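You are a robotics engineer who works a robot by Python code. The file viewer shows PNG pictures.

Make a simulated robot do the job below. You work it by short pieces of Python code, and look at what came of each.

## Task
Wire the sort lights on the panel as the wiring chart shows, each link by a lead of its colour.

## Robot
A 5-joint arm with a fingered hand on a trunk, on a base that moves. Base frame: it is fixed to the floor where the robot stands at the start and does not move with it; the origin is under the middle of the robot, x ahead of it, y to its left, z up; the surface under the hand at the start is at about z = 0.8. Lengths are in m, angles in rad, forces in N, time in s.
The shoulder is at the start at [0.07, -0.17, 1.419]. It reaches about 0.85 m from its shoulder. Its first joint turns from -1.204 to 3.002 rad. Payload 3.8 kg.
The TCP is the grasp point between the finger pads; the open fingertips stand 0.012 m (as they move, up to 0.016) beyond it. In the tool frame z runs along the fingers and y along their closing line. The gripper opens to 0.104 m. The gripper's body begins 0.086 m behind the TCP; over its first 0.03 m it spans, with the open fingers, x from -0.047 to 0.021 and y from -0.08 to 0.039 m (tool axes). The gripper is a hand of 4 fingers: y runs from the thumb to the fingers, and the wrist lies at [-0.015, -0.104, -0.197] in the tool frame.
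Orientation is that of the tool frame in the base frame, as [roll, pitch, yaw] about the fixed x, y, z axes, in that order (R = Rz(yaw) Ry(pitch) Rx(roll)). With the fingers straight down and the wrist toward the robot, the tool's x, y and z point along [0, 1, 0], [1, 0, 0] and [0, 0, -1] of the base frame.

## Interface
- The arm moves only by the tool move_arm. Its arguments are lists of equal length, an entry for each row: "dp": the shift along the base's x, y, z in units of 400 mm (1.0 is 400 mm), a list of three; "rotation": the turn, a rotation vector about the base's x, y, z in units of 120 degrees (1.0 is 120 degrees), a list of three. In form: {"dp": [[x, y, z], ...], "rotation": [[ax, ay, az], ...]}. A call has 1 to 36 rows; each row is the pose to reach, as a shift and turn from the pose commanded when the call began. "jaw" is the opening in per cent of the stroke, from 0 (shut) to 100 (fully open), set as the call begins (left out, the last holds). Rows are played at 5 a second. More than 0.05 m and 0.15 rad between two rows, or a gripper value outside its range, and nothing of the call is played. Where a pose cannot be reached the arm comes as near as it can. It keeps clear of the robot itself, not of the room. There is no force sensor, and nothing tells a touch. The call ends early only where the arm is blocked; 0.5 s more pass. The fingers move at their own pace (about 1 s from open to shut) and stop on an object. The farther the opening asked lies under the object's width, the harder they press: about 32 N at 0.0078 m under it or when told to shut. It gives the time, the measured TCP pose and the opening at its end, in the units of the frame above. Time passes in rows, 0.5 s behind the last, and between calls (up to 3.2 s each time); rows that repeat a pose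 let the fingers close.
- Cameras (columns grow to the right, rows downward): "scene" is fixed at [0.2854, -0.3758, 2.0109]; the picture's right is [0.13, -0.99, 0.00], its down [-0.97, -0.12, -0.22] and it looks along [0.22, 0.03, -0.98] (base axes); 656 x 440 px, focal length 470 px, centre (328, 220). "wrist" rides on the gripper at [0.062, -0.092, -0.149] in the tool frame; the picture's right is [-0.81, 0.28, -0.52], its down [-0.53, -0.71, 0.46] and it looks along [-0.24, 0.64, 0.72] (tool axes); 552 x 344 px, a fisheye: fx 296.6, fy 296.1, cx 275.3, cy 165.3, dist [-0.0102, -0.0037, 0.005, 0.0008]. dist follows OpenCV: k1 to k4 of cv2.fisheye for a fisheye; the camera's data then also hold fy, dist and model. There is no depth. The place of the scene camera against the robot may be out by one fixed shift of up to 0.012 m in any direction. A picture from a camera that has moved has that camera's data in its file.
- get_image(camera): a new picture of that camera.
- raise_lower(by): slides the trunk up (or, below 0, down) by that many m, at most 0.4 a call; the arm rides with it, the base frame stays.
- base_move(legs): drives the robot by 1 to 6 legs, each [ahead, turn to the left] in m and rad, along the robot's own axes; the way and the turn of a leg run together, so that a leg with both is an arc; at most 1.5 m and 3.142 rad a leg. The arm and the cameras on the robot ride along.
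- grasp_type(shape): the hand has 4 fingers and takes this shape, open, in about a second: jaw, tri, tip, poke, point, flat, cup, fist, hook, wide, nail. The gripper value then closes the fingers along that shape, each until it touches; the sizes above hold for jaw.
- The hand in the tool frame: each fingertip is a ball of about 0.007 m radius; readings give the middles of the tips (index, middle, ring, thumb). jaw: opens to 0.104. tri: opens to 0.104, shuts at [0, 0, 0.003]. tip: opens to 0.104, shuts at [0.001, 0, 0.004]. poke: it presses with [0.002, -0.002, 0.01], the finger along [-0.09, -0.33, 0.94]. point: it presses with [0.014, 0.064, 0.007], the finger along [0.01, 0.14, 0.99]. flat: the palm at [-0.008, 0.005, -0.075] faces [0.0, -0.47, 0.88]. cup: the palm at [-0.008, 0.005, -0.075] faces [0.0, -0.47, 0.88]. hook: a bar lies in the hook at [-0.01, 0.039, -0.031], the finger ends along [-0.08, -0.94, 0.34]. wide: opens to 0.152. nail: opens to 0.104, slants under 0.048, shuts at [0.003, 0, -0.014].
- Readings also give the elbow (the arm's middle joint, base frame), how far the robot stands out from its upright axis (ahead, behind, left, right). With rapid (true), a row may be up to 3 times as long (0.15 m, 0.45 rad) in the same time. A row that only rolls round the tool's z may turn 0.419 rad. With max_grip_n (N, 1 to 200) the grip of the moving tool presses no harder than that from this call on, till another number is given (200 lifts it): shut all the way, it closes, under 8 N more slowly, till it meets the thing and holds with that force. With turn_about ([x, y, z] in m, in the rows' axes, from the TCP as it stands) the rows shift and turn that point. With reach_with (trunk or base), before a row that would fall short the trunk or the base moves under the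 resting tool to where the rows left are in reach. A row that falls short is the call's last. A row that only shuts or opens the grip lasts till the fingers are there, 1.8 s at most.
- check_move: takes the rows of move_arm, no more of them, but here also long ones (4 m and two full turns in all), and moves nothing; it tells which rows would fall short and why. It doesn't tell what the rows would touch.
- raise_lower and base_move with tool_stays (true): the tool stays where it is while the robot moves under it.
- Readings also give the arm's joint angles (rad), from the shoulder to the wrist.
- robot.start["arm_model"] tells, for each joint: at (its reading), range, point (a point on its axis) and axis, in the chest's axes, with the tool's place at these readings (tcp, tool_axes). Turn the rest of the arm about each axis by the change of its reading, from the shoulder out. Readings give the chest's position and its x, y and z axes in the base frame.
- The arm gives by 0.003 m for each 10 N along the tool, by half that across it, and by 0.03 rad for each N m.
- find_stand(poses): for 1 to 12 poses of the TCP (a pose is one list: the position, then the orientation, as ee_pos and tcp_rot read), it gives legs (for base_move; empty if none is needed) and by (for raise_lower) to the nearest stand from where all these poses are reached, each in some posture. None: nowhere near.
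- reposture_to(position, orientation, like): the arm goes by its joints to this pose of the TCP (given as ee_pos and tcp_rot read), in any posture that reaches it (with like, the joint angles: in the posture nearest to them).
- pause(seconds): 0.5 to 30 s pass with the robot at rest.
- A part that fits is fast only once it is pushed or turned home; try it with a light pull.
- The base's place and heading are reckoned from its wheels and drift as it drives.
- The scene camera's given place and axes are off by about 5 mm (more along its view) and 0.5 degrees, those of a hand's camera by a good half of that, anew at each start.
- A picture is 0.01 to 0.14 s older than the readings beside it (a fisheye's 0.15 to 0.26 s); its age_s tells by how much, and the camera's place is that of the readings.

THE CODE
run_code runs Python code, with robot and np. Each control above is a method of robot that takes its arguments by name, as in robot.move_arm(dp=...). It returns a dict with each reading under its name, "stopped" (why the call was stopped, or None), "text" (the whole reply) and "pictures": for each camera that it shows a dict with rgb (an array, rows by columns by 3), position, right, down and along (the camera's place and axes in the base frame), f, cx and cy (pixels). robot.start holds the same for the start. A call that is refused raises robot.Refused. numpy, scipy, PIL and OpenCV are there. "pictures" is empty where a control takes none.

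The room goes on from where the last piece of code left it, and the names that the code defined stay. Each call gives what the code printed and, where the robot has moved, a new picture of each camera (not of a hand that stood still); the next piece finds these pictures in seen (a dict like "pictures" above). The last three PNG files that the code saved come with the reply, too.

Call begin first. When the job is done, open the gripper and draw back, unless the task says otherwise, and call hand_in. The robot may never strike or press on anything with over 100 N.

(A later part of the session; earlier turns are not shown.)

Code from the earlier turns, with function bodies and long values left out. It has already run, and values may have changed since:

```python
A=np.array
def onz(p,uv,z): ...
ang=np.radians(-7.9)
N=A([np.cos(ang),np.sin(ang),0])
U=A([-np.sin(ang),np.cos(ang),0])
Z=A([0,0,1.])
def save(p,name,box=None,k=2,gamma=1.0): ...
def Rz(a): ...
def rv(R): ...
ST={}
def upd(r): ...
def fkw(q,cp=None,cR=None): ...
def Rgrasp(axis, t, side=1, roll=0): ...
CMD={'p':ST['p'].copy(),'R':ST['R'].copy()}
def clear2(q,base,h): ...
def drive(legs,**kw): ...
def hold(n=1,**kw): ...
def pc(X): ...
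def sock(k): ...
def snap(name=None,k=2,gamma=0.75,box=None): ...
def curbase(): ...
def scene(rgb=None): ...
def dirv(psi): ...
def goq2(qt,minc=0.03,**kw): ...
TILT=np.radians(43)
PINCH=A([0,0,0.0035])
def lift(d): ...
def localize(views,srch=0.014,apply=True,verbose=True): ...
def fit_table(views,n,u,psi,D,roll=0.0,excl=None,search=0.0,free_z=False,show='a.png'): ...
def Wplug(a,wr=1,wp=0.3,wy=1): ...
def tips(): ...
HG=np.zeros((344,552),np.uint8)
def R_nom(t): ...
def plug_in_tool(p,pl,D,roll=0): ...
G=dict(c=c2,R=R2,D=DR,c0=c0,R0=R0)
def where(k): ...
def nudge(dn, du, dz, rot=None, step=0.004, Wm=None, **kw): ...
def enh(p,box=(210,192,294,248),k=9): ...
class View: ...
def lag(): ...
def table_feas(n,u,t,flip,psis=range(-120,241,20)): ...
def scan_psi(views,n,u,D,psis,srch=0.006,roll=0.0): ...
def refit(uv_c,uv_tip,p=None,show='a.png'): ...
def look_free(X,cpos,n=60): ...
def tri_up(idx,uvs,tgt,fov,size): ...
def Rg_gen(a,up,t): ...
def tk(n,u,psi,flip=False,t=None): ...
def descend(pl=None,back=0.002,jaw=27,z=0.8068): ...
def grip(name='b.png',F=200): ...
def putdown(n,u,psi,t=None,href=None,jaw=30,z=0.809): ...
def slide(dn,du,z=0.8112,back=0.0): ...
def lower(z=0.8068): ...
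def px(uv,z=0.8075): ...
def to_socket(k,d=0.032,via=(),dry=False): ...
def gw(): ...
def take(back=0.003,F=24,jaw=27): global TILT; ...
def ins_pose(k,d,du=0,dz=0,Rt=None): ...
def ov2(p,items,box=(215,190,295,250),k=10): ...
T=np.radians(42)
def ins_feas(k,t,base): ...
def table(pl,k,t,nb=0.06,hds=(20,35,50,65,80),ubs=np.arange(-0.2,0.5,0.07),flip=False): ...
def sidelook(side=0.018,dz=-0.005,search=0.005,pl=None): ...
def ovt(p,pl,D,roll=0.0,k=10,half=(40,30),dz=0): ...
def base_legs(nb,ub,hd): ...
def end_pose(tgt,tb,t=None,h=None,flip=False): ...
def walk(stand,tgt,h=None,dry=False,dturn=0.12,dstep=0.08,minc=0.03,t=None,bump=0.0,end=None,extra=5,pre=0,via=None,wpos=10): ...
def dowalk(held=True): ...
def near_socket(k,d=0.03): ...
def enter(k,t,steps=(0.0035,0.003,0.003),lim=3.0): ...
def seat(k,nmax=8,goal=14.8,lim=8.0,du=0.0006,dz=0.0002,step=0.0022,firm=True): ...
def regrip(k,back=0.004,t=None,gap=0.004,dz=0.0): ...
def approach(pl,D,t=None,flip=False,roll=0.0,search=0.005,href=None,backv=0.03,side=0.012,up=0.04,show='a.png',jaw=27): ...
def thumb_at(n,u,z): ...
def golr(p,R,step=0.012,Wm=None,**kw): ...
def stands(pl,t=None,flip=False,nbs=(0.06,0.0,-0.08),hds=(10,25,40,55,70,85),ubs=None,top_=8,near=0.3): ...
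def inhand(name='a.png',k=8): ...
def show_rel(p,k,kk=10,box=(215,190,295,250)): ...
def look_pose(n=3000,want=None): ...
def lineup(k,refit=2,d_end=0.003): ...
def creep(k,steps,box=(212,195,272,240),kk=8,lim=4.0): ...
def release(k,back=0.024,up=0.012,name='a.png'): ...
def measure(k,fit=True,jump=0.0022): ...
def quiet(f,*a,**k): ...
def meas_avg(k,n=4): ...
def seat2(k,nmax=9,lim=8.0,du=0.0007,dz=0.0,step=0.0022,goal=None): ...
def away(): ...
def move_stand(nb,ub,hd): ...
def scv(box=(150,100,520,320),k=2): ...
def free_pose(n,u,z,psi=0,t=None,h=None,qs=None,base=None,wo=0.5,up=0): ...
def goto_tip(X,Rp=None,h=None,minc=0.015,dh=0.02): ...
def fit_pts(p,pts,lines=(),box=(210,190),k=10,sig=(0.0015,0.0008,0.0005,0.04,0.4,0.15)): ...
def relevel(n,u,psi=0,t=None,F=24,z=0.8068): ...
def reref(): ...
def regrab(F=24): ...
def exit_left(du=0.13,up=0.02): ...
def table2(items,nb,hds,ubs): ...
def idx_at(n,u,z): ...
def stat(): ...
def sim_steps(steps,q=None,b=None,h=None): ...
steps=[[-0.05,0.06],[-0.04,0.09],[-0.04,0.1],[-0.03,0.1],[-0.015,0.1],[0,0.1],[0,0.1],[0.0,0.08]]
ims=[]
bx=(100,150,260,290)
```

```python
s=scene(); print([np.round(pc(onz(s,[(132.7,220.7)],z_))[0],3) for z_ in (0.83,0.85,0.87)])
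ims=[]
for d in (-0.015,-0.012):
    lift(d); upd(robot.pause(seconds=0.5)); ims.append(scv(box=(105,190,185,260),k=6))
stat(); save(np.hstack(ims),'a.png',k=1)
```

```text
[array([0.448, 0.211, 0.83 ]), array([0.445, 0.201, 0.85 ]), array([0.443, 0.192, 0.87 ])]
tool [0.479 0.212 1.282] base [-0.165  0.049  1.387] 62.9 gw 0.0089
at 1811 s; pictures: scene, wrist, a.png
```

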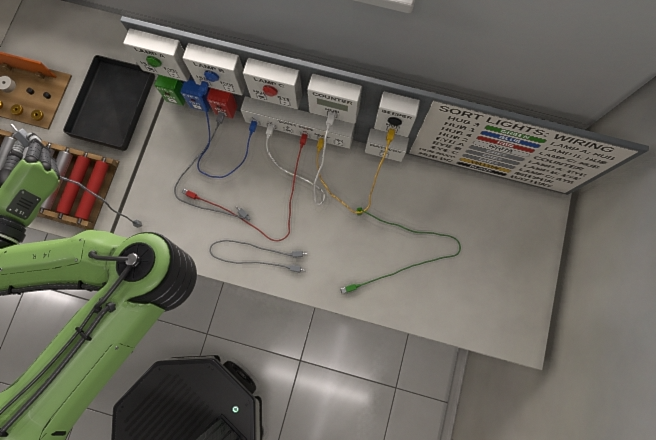

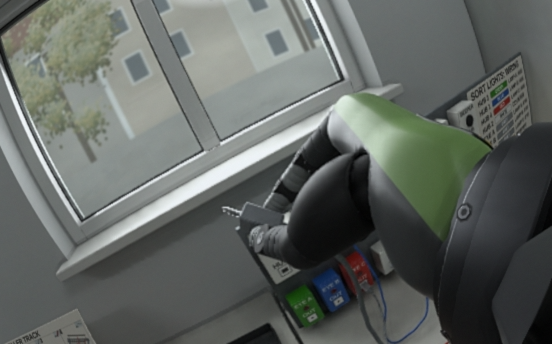

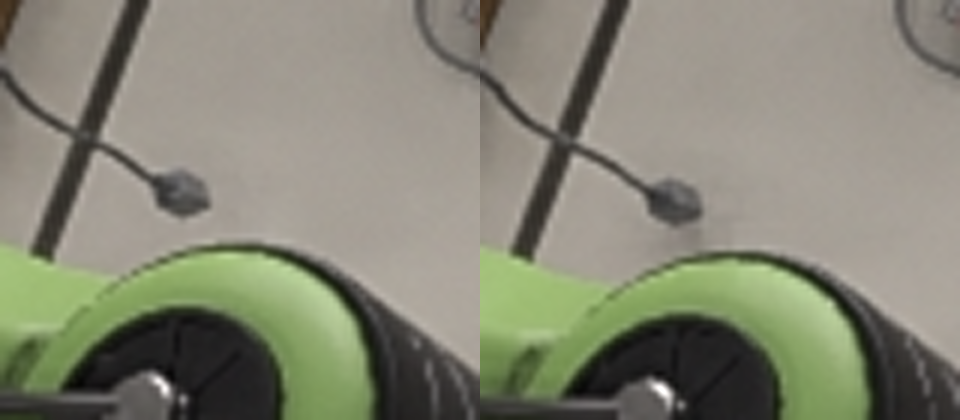

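```python
ims=[]
lift(-0.010); ims.append(scv(box=(105,180,205,270),k=4))
for i in range(3):
    drive([[-0.012,-0.035]]); lift(-0.016); ims.append(scv(box=(105,180,205,270),k=4))
stat(); save(np.hstack(ims),'a.png',k=1)
```

```text
tool [0.475 0.113 1.224] base [-0.183  0.017  1.328] 56.8 gw 0.0086
at 1820 s; pictures: scene, wrist, a.png
```

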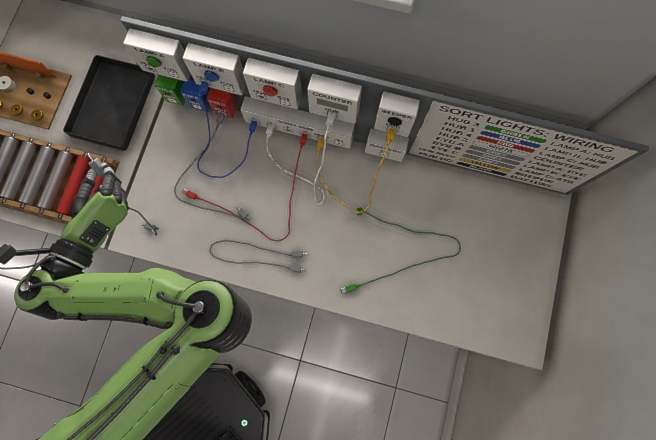

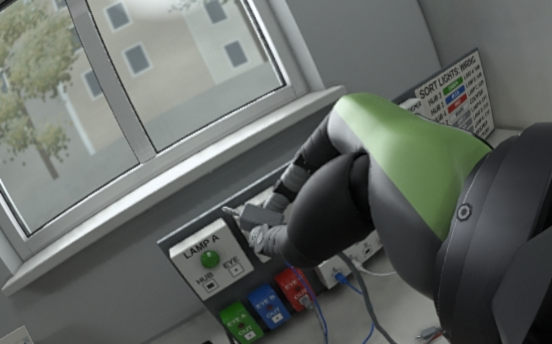

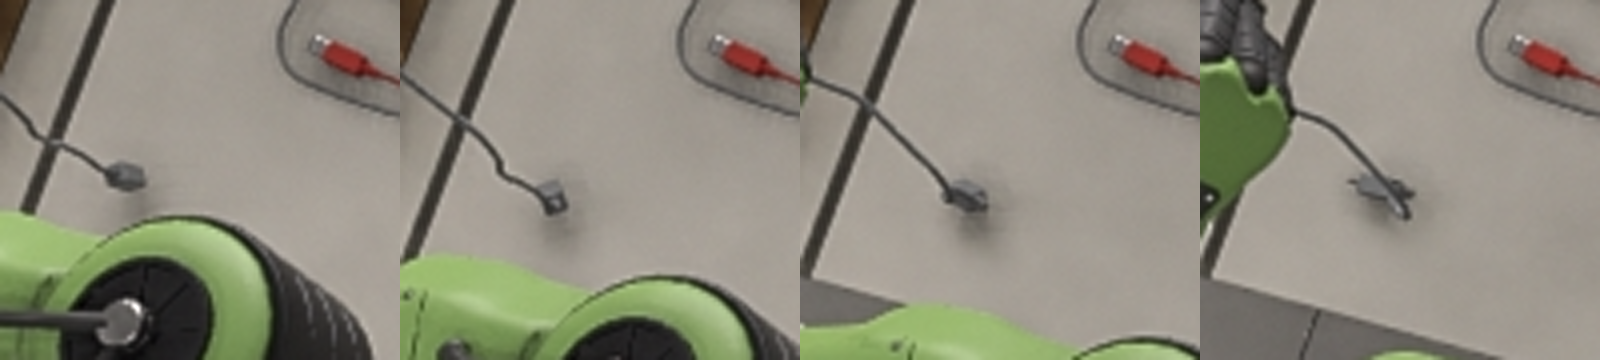

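```python
drive([[0.0,-0.04]]); lift(-0.03); drive([[0.015,-0.04]]); lift(-0.04); stat(); save(scv(box=(105,150,285,290),k=5),'a.png',k=1)
table(None,'EB',T,nb=0.06,hds=(41,48,54),ubs=(0.28,0.34,0.40,0.46))
walk((0.06,0.36,43),(0.60,0.13,0.93,0),dry=True,via=(-0.02,-0.04))
```

```text
tool [0.489 0.073 1.154] base [-0.175  0.028  1.26 ] 52.3 gw 0.0077
41 0.28 - | h 1.13 q [0.11, 0.93, 1.91, -1.96, 2.46] e [0, 0, 0]
41 0.34 - | h 1.23 q [-0.14, 0.94, 1.73, -1.63, 2.66] e [0, 0, 0]
41 0.4 - | h 1.29 q [-0.26, 0.95, 1.54, -1.38, 2.76] e [0, 0, 0]
41 0.46 - | h 1.32 q [-0.32, 0.96, 1.35, -1.15, 2.81] e [0, 0, 0]
48 0.28 - | h 1.25 q [-0.18, 0.93, 1.71, -1.7, 2.76] e [0, 0, 0]
48 0.34 - | h 1.30 q [-0.31, 0.93, 1.54, -1.45, 2.87] e [0, 0, 0]
48 0.4 - | h 1.34 q [-0.39, 0.94, 1.37, -1.23, 2.93] e [0, 0, 0]
48 0.46 - | h 1.37 q [-0.42, 0.94, 1.18, -1.02, 2.95] e [0, 0, 0]
54 0.28 - | h 1.31 q [-0.31, 0.9, 1.54, -1.53, 2.93] e [0, 0, 0]
54 0.34 - | h 1.36 q [-0.37, 0.89, 1.35, -1.3, 2.95] e [0, 2, 0]
54 0.4 - | h 1.40 q [-0.38, 0.87, 1.12, -1.07, 2.95] e [0, 3, 0]
54 0.46 - | h 1.42 q [-0.38, 0.86, 0.9, -0.84, 2.95] e [0, 3, 0]
end h 1.39 [-0.62  0.91  1.97 -1.68  2.95] [-2.  8. -1.]
[0.0, 0.04] h 1.33 [-0.4, 1.47, 2.32, -1.87, 2.87] [0.49, 0.07, 1.15] psi 39 up 13 c 0.250
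[0.07, 0.0] h 1.38 [-0.54, 1.34, 2.29, -1.93, 2.88] [0.5, 0.06, 1.12] psi 30 up 3 c 0.227
[0.07, 0.0] h 1.42 [-0.65, 1.22, 2.22, -1.93, 2.91] [0.51, 0.06, 1.09] psi 23 up -4 c 0.221
[0.07, 0.0] h 1.44 [-0.73, 1.11, 2.14, -1.93, 2.92] [0.52, 0.06, 1.06] psi 15 up -10 c 0.218
[0.07, 0.0] h 1.45 [-0.77, 1.02, 2.05, -1.93, 2.92] [0.53, 0.07, 1.03] psi 8 up -14 c 0.196
[0.07, 0.0] h 1.44 [-0.8, 0.95, 1.97, -1.93, 2.92] [0.55, 0.08, 1.01] psi 1 up -16 c 0.164
[0.07, 0.0] h 1.43 [-0.81, 0.9, 1.89, -1.93, 2.92] [0.57, 0.1, 0.98] psi -4 up -18 c 0.134
[0.0, -0.1] h 1.42 [-0.73, 0.92, 1.94, -1.89, 2.92] [0.57, 0.1, 0.97] psi -4 up -15 c 0.127
[0.0, -0.1] h 1.41 [-0.66, 0.92, 2.01, -1.83, 2.92] [0.57, 0.1, 0.97] psi -3 up -12 c 0.124
[0, 0] h 1.40 [-0.65, 0.92, 2.0, -1.81, 2.92] [0.58, 0.11, 0.96] psi -3 up -12 c 0.131
[0, 0] h 1.40 [-0.63, 0.92, 2.0, -1.79, 2.92] [0.58, 0.11, 0.95] psi -2 up -11 c 0.126
[0, 0] h 1.39 [-0.63, 0.91, 1.99, -1.76, 2.92] [0.59, 0.12, 0.95] psi -1 up -11 c 0.121
[0, 0] h 1.39 [-0.62, 0.91, 1.98, -1.72, 2.92] [0.59, 0.13, 0.94] psi 0 up -11 c 0.116
[0, 0] h 1.39 [-0.62, 0.91, 1.97, -1.68, 2.95] [0.6, 0.13, 0.93] psi 0 up -9 c 0.110
walk [[0.0, 0.04], [0.41, 0.0], [0.0, -0.2]] ok
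at 1825 s; pictures: scene, wrist, a.png
```

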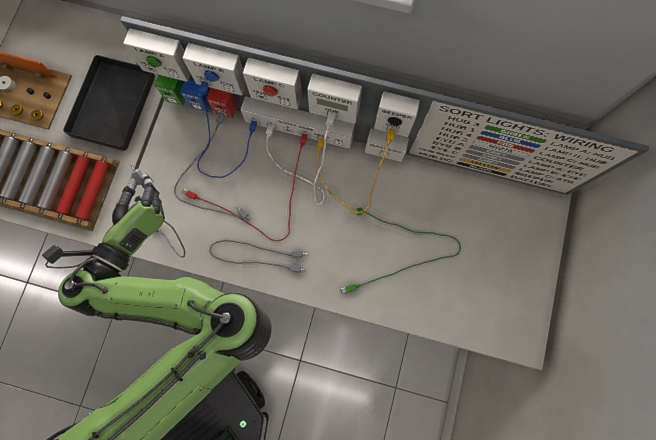

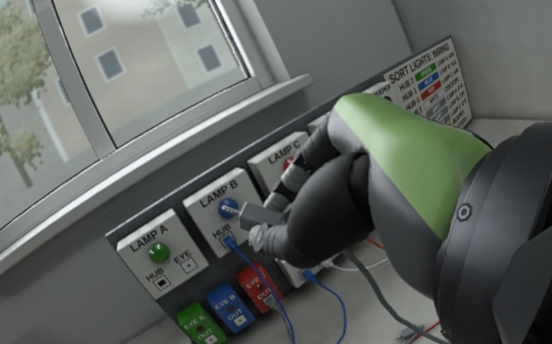

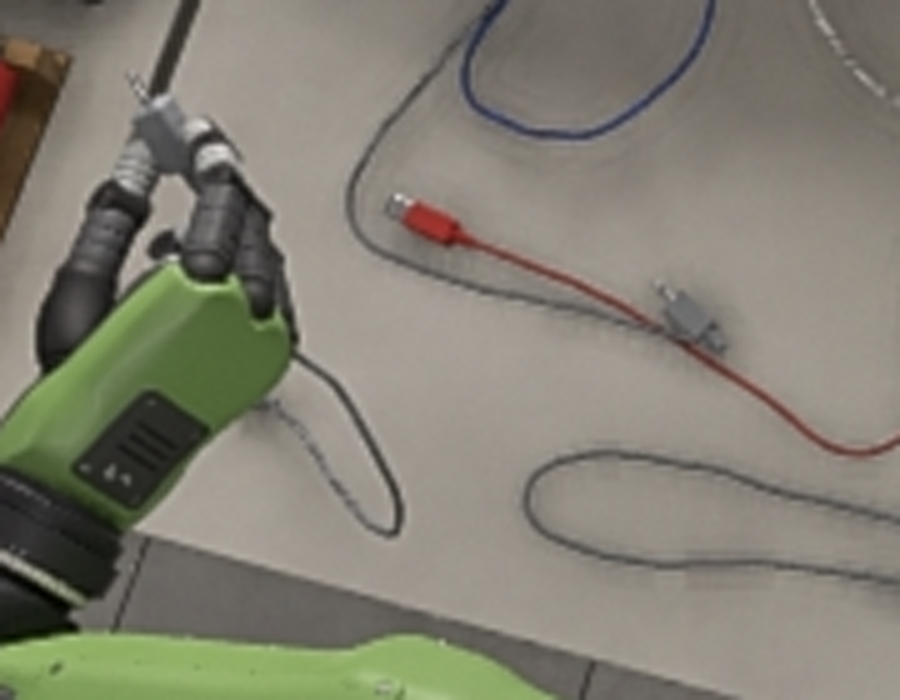

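```python
ok=walk((0.06,0.42,41),(0.64,0.175,0.92,0),via=(-0.02,-0.06)); print(ok)
p=inhand(); localize([p],0.014)
```

```text
end h 1.365 [-0.56  0.96  1.9  -1.59  2.95] [-1.  4. -1.]
walked [0.06  0.418 1.367] 41.0 tool [0.642 0.173 0.921] gw 0.008
True
in hand: centre [5.3 0.1 0.6] roll,pitch,yaw [ -0.7 -11.2   0.8] tip [32.2  0.6  5.9] cost 0.22
loc ['EA', 'EB', 'H3'] shift mm [-1.1 -3.3  0.6] yaw deg 0.06 rms 0.04 sig [0.6 0.5 0.6 1.8]
at 1869 s; pictures: scene, wrist, a.png
```

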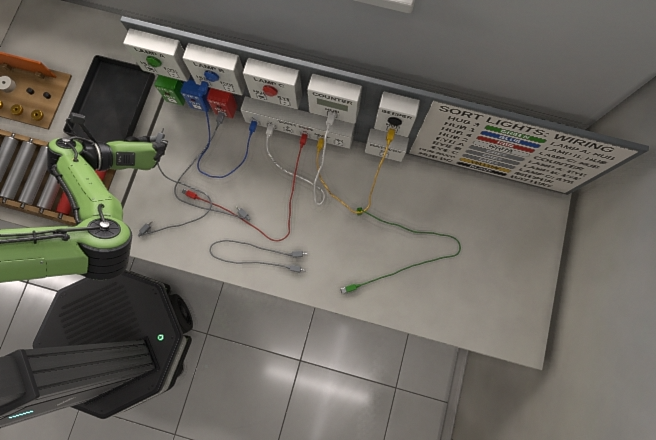

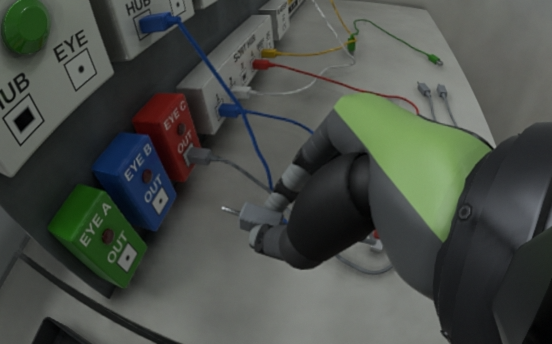

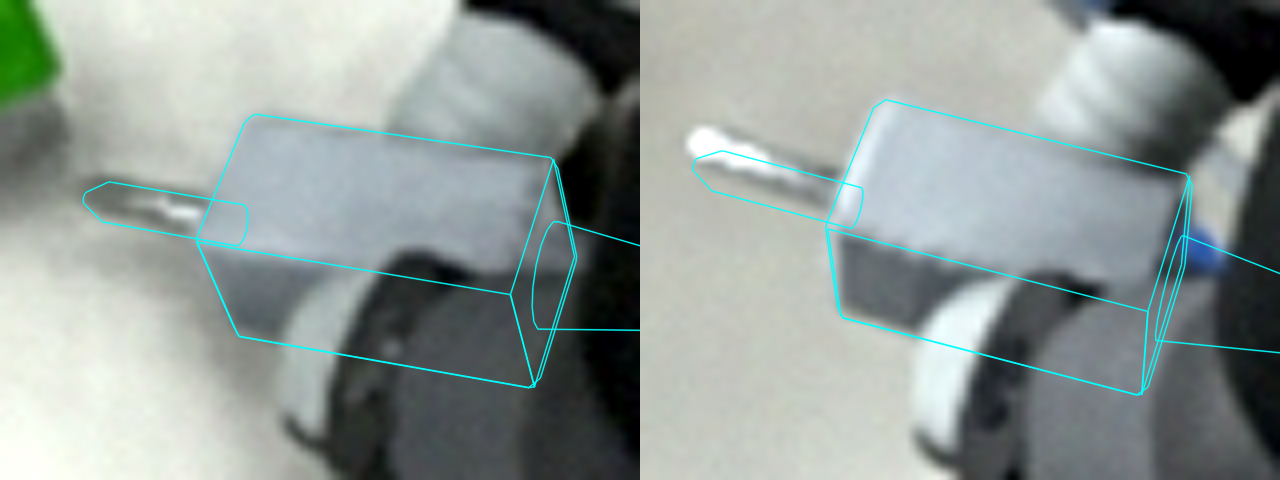

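```python
if relevel(0.665,0.185,0):
    hold(3,jaw=20); hold(1); p=snap(); pl=fit_table([p],0.669,0.185,0,G['D'],excl=HG,search=0.004,show=None); G['pl']=pl; save(ovt(p,pl,G['D'],k=8,half=(40,30)),'a.png',k=1)
    c0,R0=plug_in_tool(p,pl,G['D'],0); Rn=R_nom(TILT); print(np.round(Rn.T@(c0-PINCH)*1e3,1),np.round(np.degrees(rv(Rn.T@R0)),1),np.round(tips()[[0,3],2],4))
```

```text
put h 1.233 [-0.49  0.98  1.88 -1.62  2.95] [-0.3  1.2 -1.7]
tips z [0.8083 0.8099] [0.3 0.4 1.2] 0.0089
plug [0.6712 0.1868 0.8078] 9.2 cost 0.2
[ 4.7  1.8 -0.3] [ 0.1 -1.  11.2] [0.8091 0.809 ]
at 1888 s; pictures: scene, wrist, a.png
```

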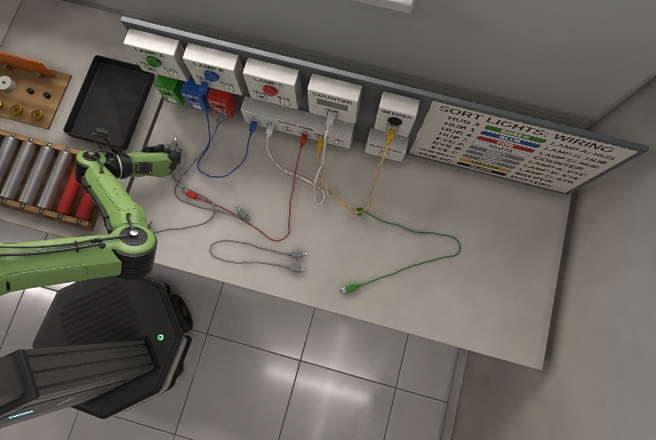

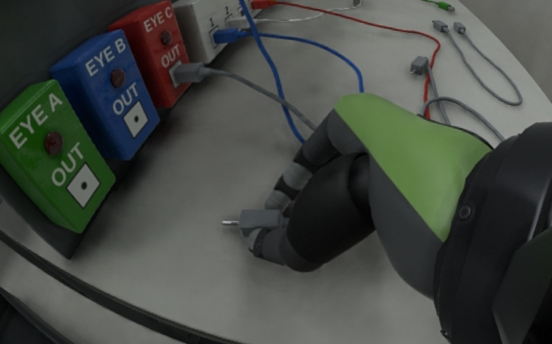

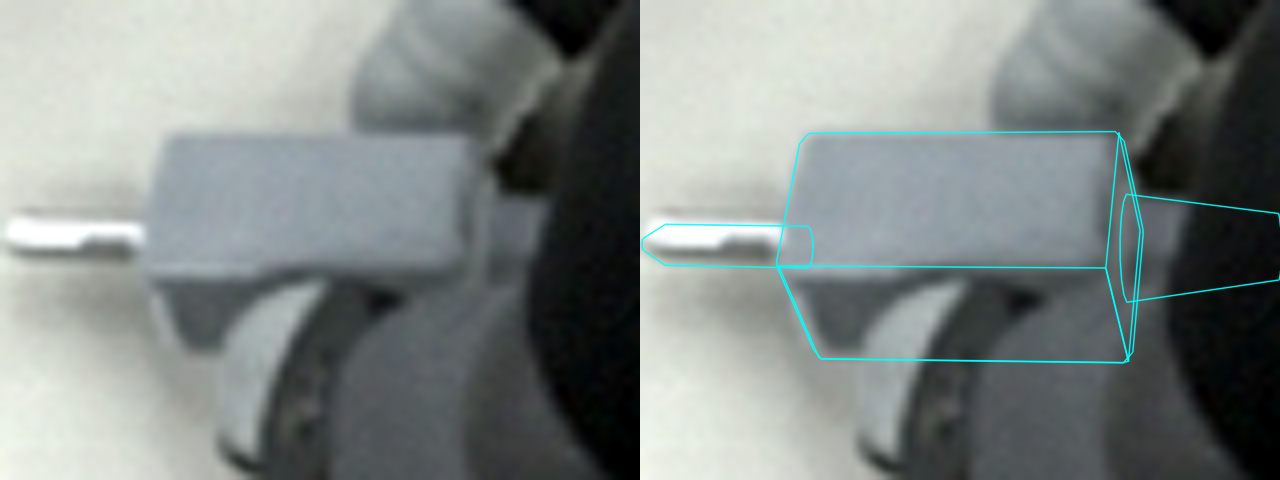

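```python
a=dirv(np.radians(6)); Rg=Rgrasp(a,T); X=CMD['p']+CMD['R']@PINCH; golr(X+0.0008*U-Rg@PINCH,Rg,step=0.003,Wm=Wplug(a,1,0.6,1)); hold(1)
regrab(F=24); lift(0.04); print(gw()); p=inhand()
```

```text
grip 0.0131 0.0111 [0.0013, 0.0099, 0.0035] [0.0023, -0.0127, 0.0016]
plug [0.6701 0.1871 0.8078] 11.3 cost 0.2
 table: centre [ 4.9  0.8 -1. ] [ 0.4 -1.3  5.5]
0.01
in hand: centre [ 4.5  0.9 -1.3] roll,pitch,yaw [0.2 5.9 9.1] tip [31.4  5.2 -4. ] cost 0.19
at 1892 s; pictures: scene, wrist, a.png
```

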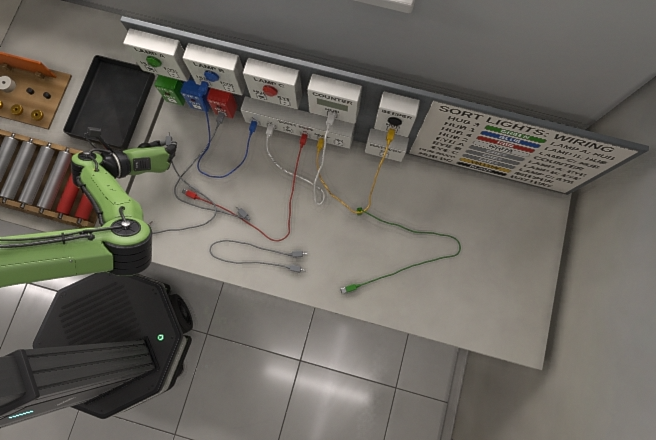

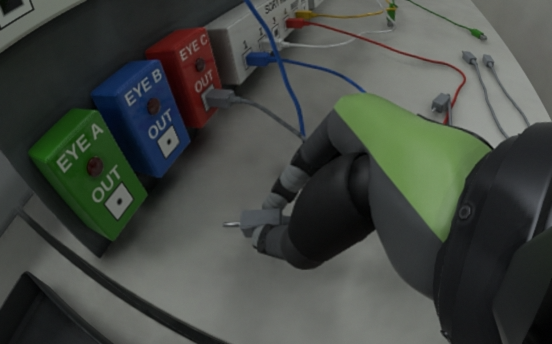

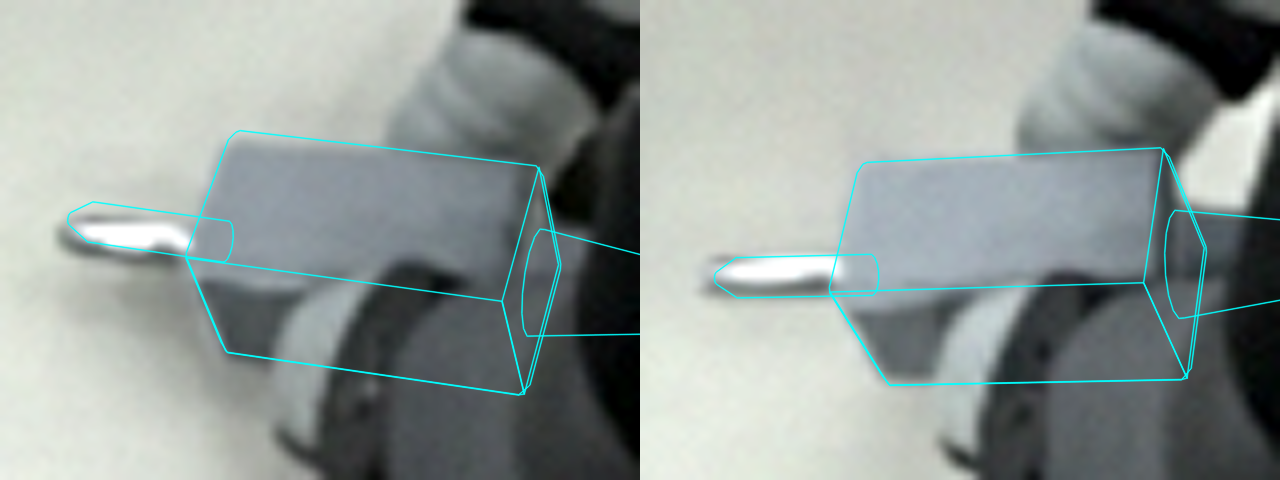

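```python
localize([p],0.006)
X=sock('EB')-0.07*N+0.02*U+0.003*Z
ok=goto_tip(X); ok=ok and goto_tip(sock('EB')-0.035*N+0.002*Z); print(ok, where('EB'))
p=inhand(); save(np.hstack([enh(p,box=(215,195,290,245),k=10),ov2(p,[(G['c'],G['R'],G['D'])],box=(215,195,290,245),k=10)]),'a.png',k=1)
```

```text
loc ['EA', 'EB', 'H3'] shift mm [-0.4  0.9  0.4] yaw deg -0.16 rms 0.02 sig [0.6 0.5 0.5 1.9]
h 1.195 [-0.45  1.11  1.98 -1.95  2.98] [-11.    1.8  -0.7]
h 1.234 [-0.41  1.07  1.78 -1.72  2.98] [-6.6  1.4 -0.4]
True (array([-37. ,   0.2,   0.8]), array([-6.6,  1.3, -0.4]))
in hand: centre [ 4.2  0.9 -1.3] roll,pitch,yaw [0.7 7.8 8.6] tip [31.  5. -5.] cost 0.21
at 1905 s; pictures: scene, wrist, a.png
```

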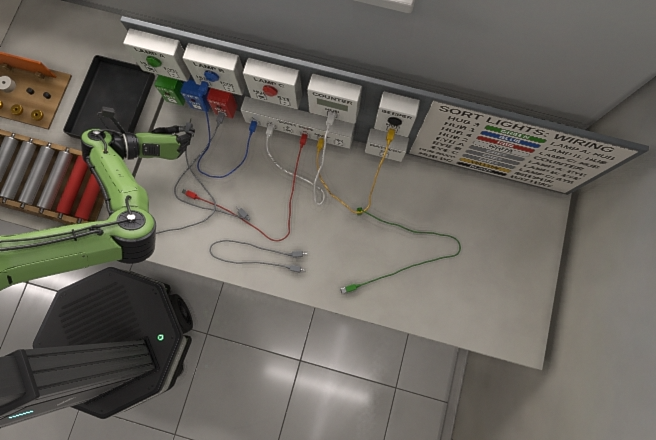

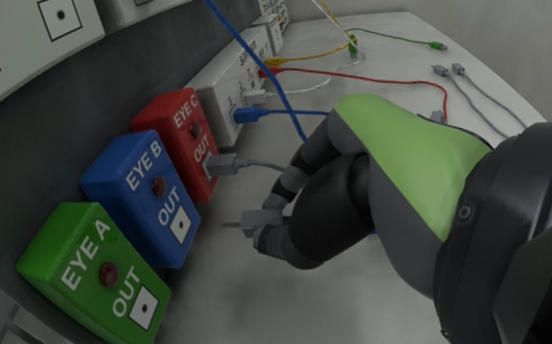

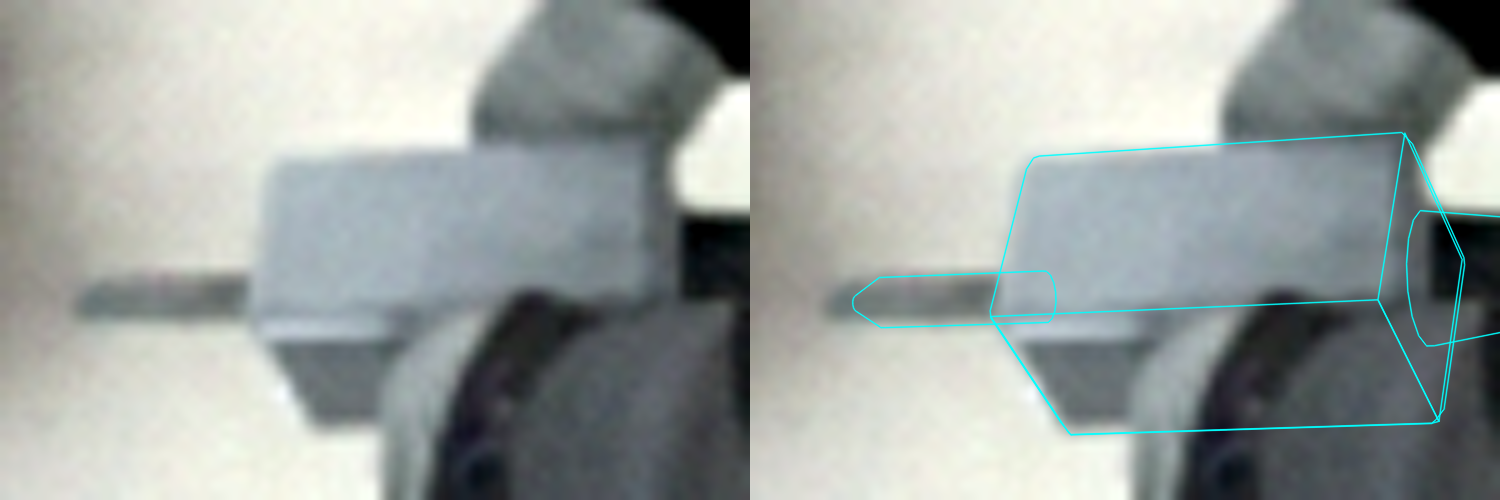

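```python
c,R=fit_pts(p,[('tip',(77,303)),('tff',(274,160)),('tfn',(253,320)),('bfn',(315,428)),('trf',(648,141))],lines=[(('trf','trn'),(640,280)),(('tip','base'),(200,297))],box=(215,195),k=10,sig=(0.0015,0.001,0.0008,0.06,0.4,0.25))
save(ov2(p,[(c,R,G['D'])],box=(215,195,290,245),k=12),'a.png',k=1)
```

```text
pts: centre [ 4.8  0.4 -2.3] rpy [-2.3  4.2 10.9] tip [31.7  5.5 -4.3] res [ 3.  -0.2 -1.4 -0.5 -3.3  0.8 -1.8  0.5  2.  -1.3  1.1 -0.4  0.1 -0.7 -1.  -0.8  0.2  0.6]
at 1905 s; pictures: a.png
```

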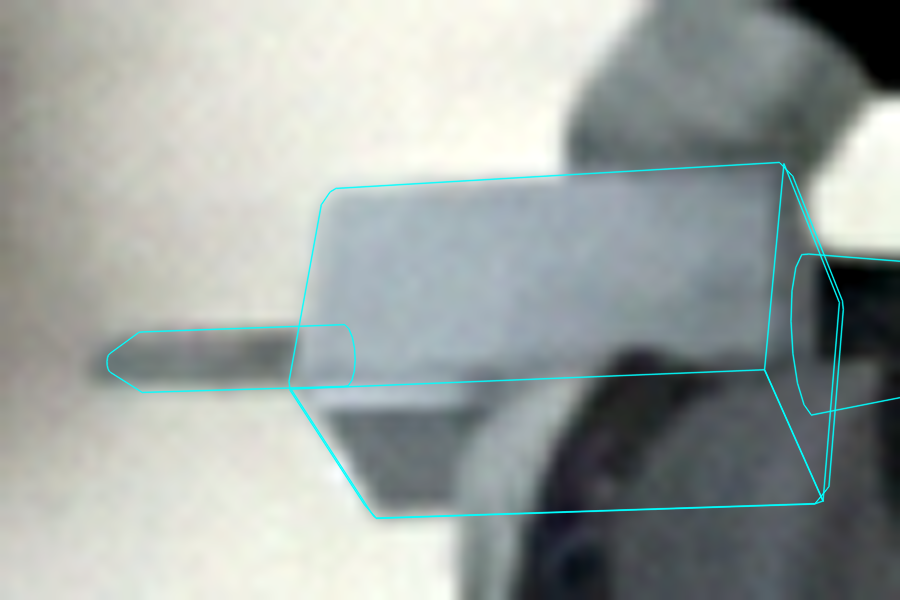

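```python
D_=dict(G['D']); D_['Ln']=0.0148; G['D']=D_; G.update(c=c,R=R)
goto_tip(sock('EB')-0.028*N+0.001*Z); hold(1); p,t,e=measure('EB',fit=False)
Wm=Wplug(N,0.15,1,1); nudge(-0.013-t[0],-t[1],-t[2],Wm=Wm); hold(1); p,t,e=measure('EB',fit=False); print(lag(),ST['q'])
save(show_rel(p,'EB',box=(195,190,290,250)),'a.png',k=1)
```

```text
h 1.278 [-0.35  0.97  1.65 -1.58  2.98] [-2.7  0.4 -0.1]
 seen ['EB'] shift [0.7 0.3 0.1]
 tip to socket mm (n,u,z) [-27.5  -0.9   0.9] angles [-2.9  0.3 -0.3]
 seen ['EB'] shift [-0.5 -1.1  0.2]
 tip to socket mm (n,u,z) [-12.7  -0.7  -1.5] angles [-2.   0.2 -0.4]
[-0.4 -2.3  0.3] [-0.297  0.963  1.602 -1.552  2.951]
 seen ['EB'] shift [-0.5 -1.1  0.2]
at 1912 s; pictures: scene, wrist, a.png
```

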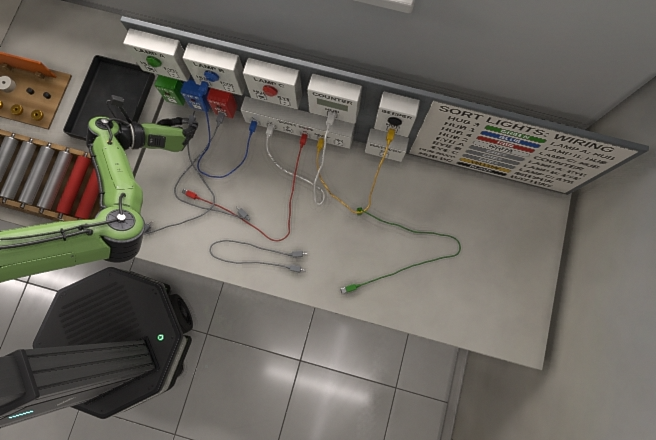

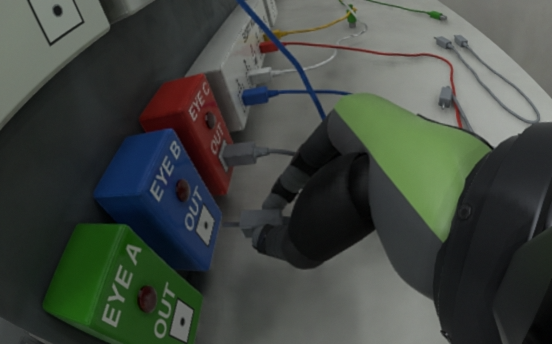

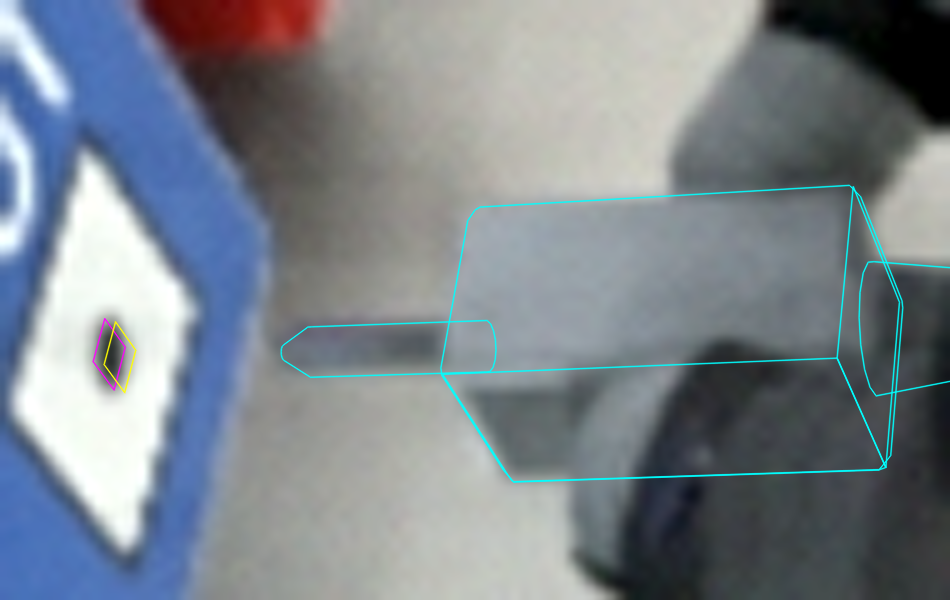

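```python
nudge(-0.003-t[0],-t[1]*0.9,-t[2]*0.9); hold(1); p,t,e=measure('EB',fit=False); print(lag())
save(np.hstack([show_rel(p,'EB',box=(205,195,285,250)),enh(p,box=(205,195,255,250),k=10)]),'a.png',k=1)
```

```text
seen ['EB'] shift [ 0.7 -0.4  0.3]
 tip to socket mm (n,u,z) [-3.1 -0.2 -0.7] angles [-1.6  0.3 -0.3]
[ 0.6 -1.7 -0.1]
 seen ['EB'] shift [ 0.7 -0.4  0.3]
at 1913 s; pictures: scene, wrist, a.png
```

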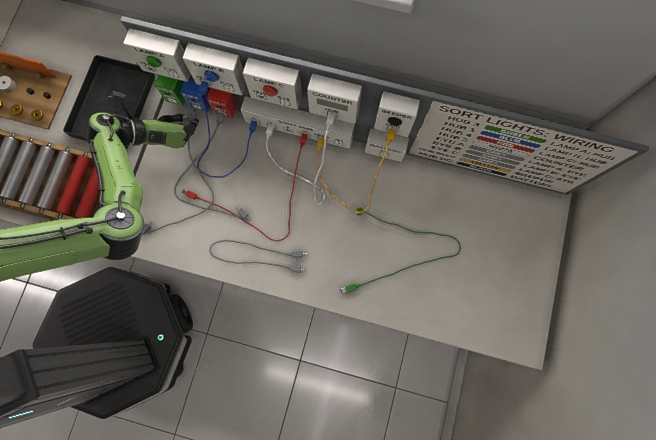

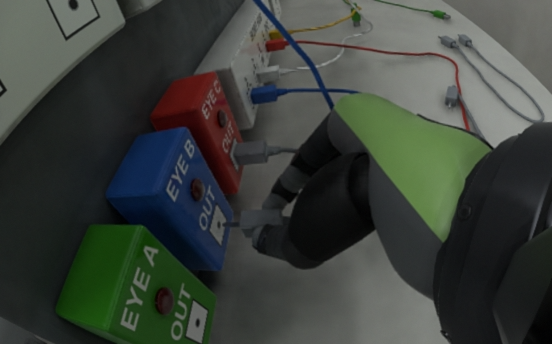

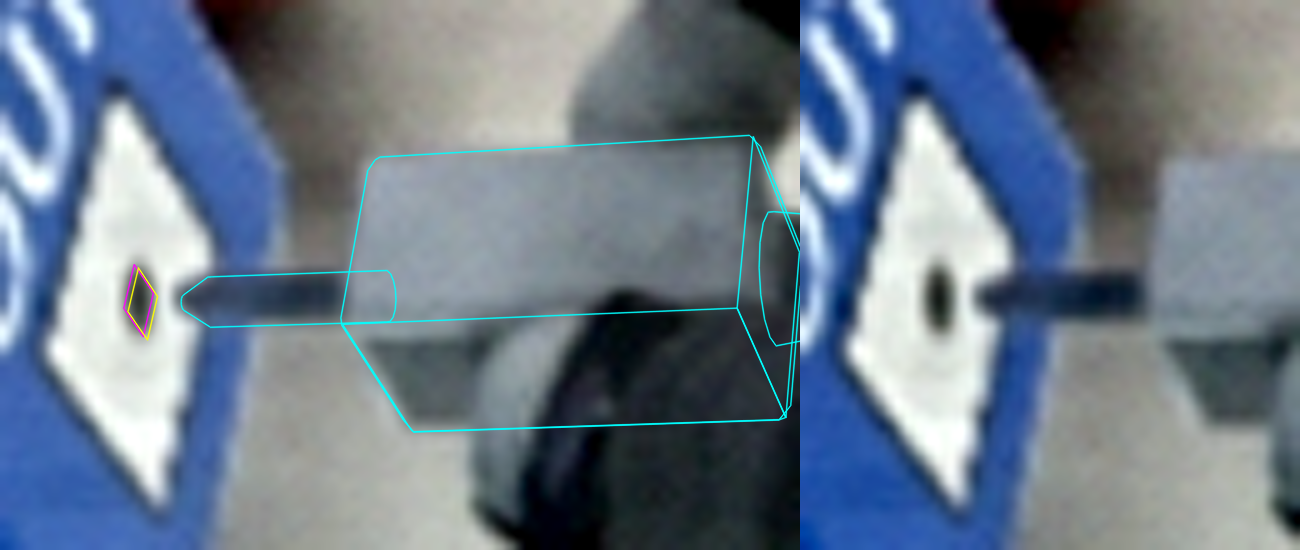

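```python
p=creep('EB',[(0.0015,0.0001,0.0003),0.0015,0.0015,0.0015,0.002,0.002],box=(208,202,268,247),lim=3.0)
```

```text
[ 1.2 -0.4  1.4] (array([-0.4,  0.9,  1.4]), array([-1.5,  0.3, -0.2])) 0.0095
[ 0.2 -2.1  2.9] (array([ 0.1, -0.7,  2.9]), array([-1.6,  0.4, -0.2])) 0.0095
[-0.5 -1.2  1.3] (array([0.9, 0.1, 1.4]), array([-1.6,  0.2, -0.2])) 0.0095
[-1.4 -0.1  1.1] (array([1.5, 1.2, 1.1]), array([-1.5,  0.3, -0.2])) 0.007
[-2.1  0.4  2.7] (array([2.9, 1.6, 2.8]), array([-1.5,  0.3, -0.3])) 0.0075
[-3.6 -0.8  2.6] (array([3.4, 0.3, 2.6]), array([-1.5,  0.4, -0.5])) 0.006
at 1919 s; pictures: scene, wrist, a.png
```

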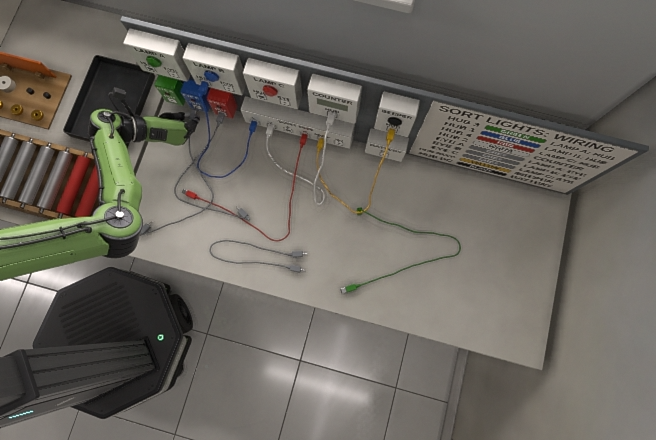

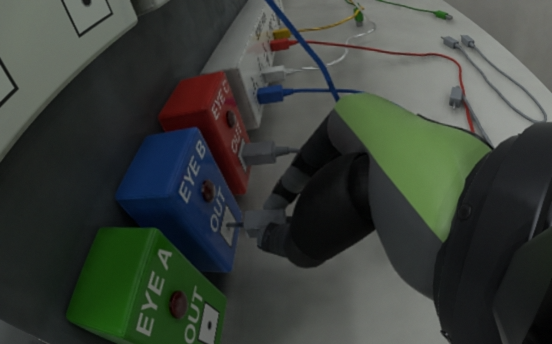

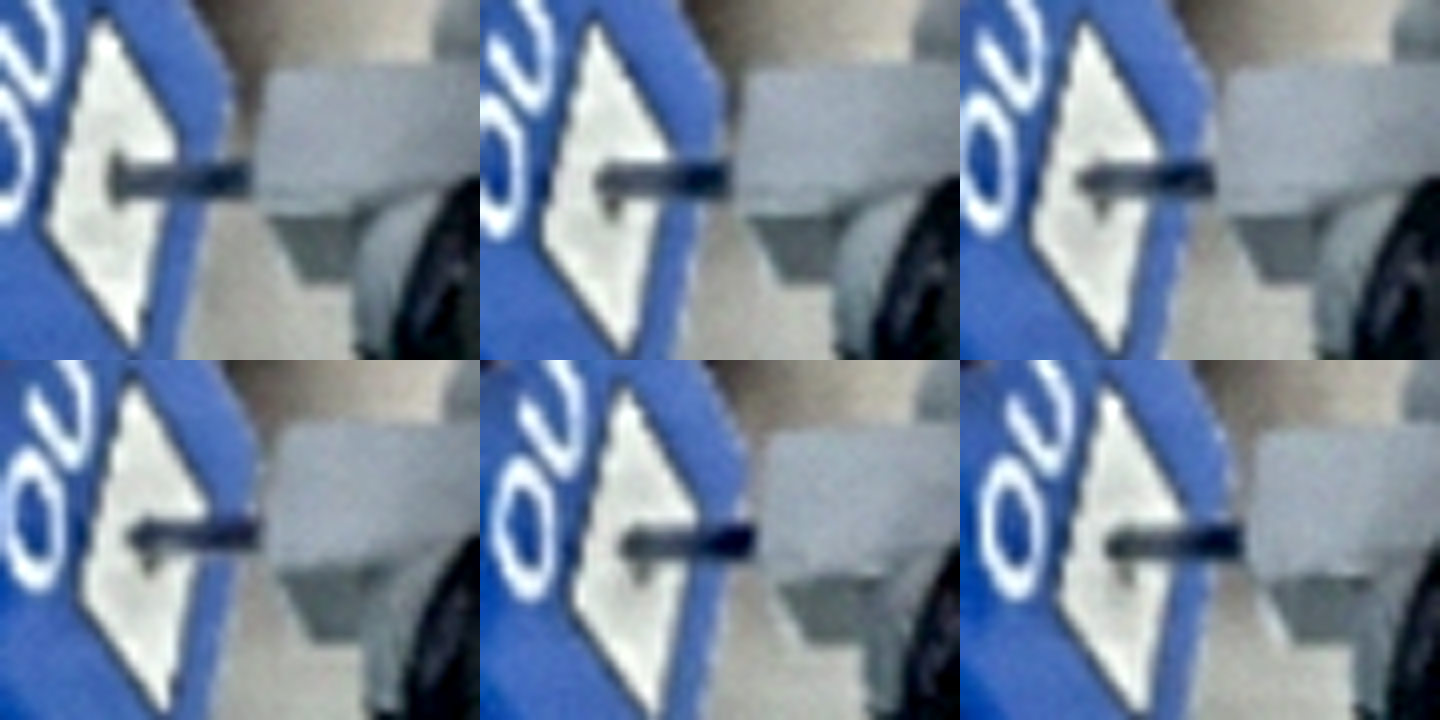

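```python
nudge(-0.0075,0,0); hold(1); print(lag(),where('EB'),gw()); nudge(0,0,-0.0022); hold(1); p,t,e=measure('EB',fit=False); print(lag(),gw())
save(np.hstack([show_rel(p,'EB',box=(205,195,285,250)),enh(p,box=(205,195,255,250),k=10)]),'a.png',k=1)
```

```text
[-1.3  0.2  1.4] (array([-1.8,  1.5,  1.5]), array([-1.6,  0.2, -0.2])) 0.0083
 seen ['EB'] shift [ 0.3 -0.5  0.2]
 tip to socket mm (n,u,z) [-2.   1.1 -0.1] angles [-1.5  0.3 -0.2]
[-1.2 -0.7  2.2] 0.0083
 seen ['EB'] shift [ 0.3 -0.5  0.2]
at 1921 s; pictures: scene, wrist, a.png
```

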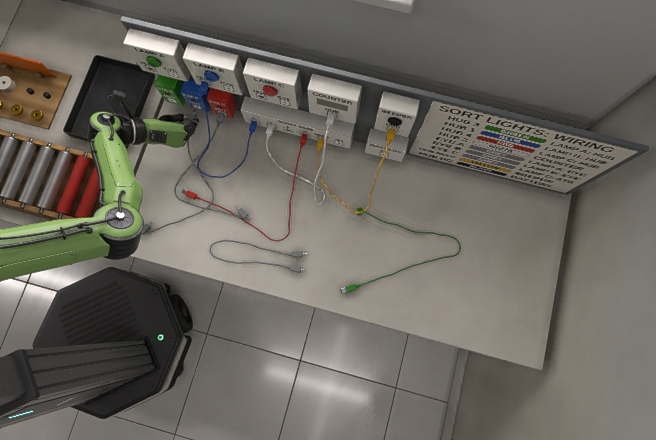

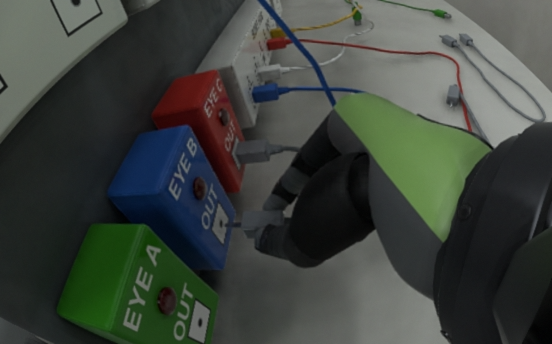

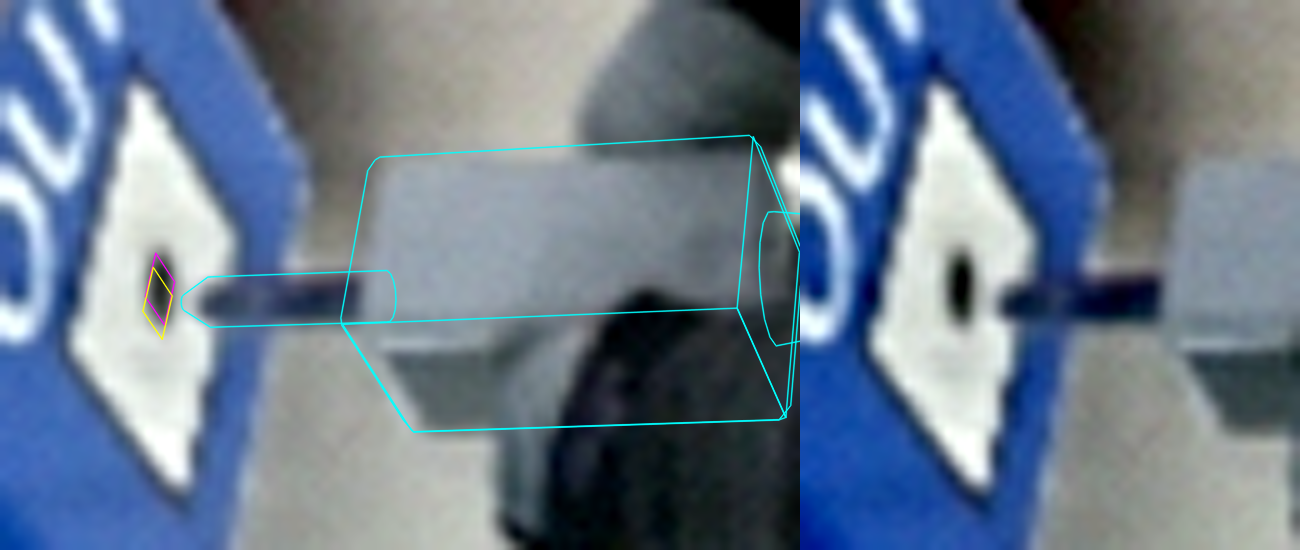

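```python
G['c']=G['c']-G['R'][:,0]*0.0013
p=creep('EB',[(0.0012,-0.0008,0.0),(0.0012,0,-0.0002),0.0015,0.0015,0.002,0.002],box=(208,202,268,247),lim=3.0)
```

```text
[ 1.1 -1.3  2.5] (array([ 0.4, -0.8,  0.4]), array([-1.6,  0.3, -0.2])) 0.0083
[-0.2 -1.   1.8] (array([ 0.4, -0.4, -0.5]), array([-1.5,  0.3, -0.2])) 0.0083
[-1.  -0.9  0.6] (array([ 1. , -0.4, -2. ]), array([-1.6,  0.8, -0.2])) 0.0083
[-1.   0.2  0.2] (array([ 2.5,  0.6, -2.5]), array([-1.4,  0.9, -0.3])) 0.0083
[-1.6 -1.   1.6] (array([ 3.9, -0.6, -1.1]), array([-1.4,  0.9, -0.3])) 0.0071
[-2.5 -1.2  2.2] (array([ 5. , -0.9, -0.4]), array([-1.4,  0.9, -0.3])) 0.0066
at 1927 s; pictures: scene, wrist, a.png
```

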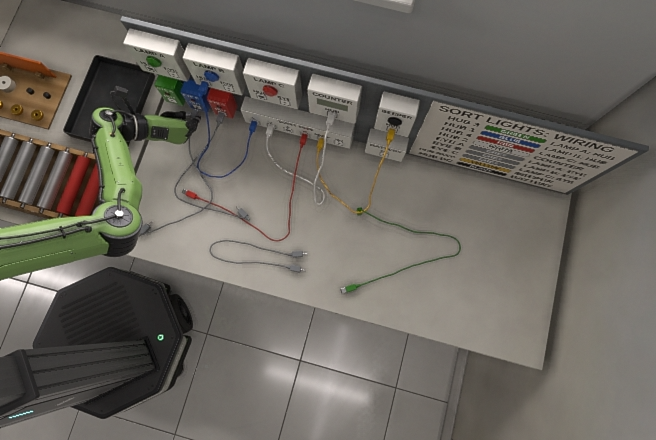

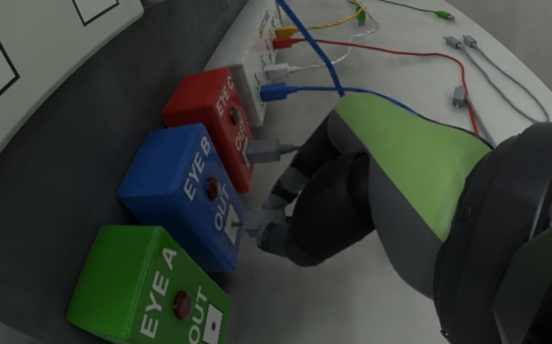

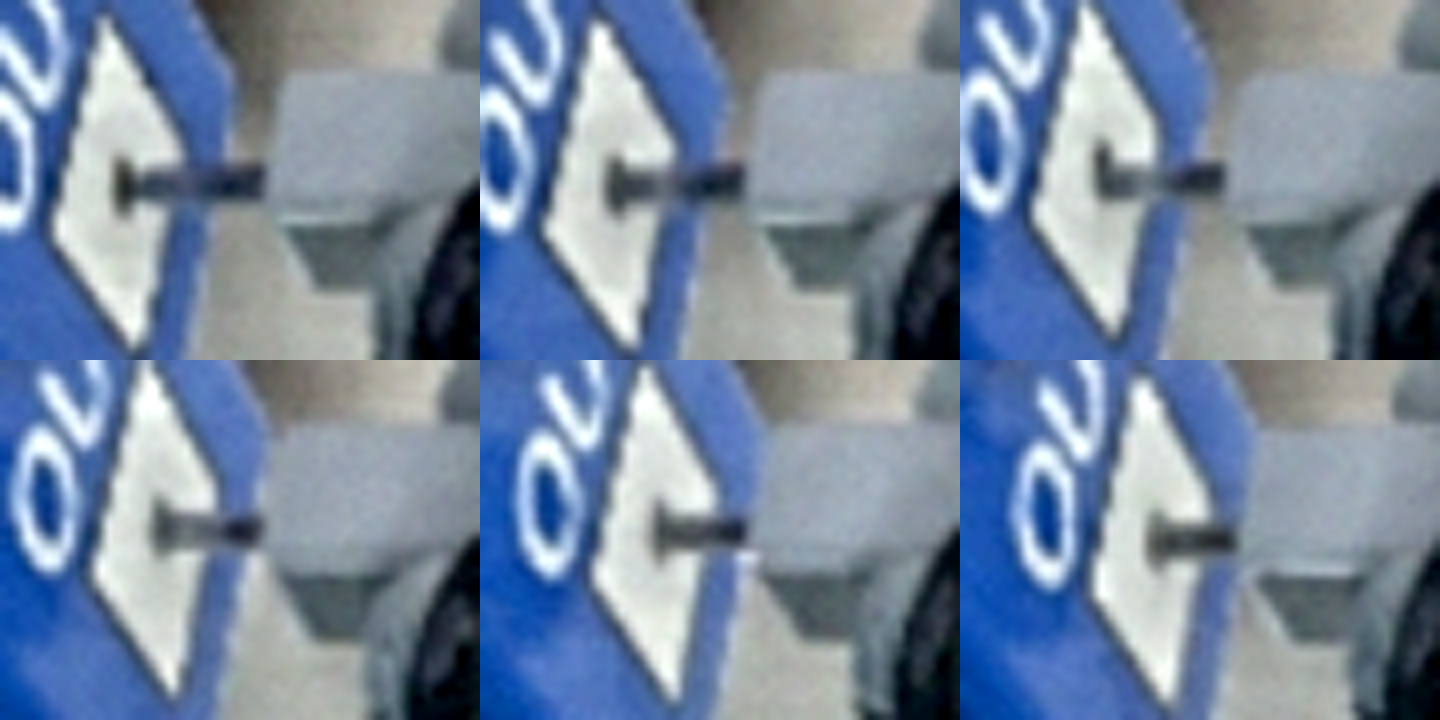

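```python
hold(2,jaw=0,max_grip_n=200); print(gw(),lag()); p=seat2('EB',lim=7.5,du=0.0005,goal=17.6)
```

```text
0.005 [-1.9 -2.   0.7]
[-2.4 -1.4  1.6] [ 7.3 -0.4 -0.9] 0.0058
[-3.8 -0.7  1.6] [ 8.2  0.8 -0.9] 0.0058
[-5.6 -1.   1.9] [ 8.5  0.9 -0.7] 0.0069
[-5.1 -1.   2.5] [11.2  1.3  0. ] 0.0061
[-7.1 -0.7  1.5] [11.4  2.2 -1.1] 0.0054
[-7.4 -0.9  2.1] [13.3  2.4 -0.3] 0.0056
[-8.2  0.3  2.3] [14.7  3.9 -0.1] 0.0056
[-8.6  0.3  3.2] [16.5  4.3  0.7] 0.0059
[-10.   -0.4   2.2] [17.3  4.1 -0.3] 0.0053
at 1934 s; pictures: scene, wrist, a.png
```

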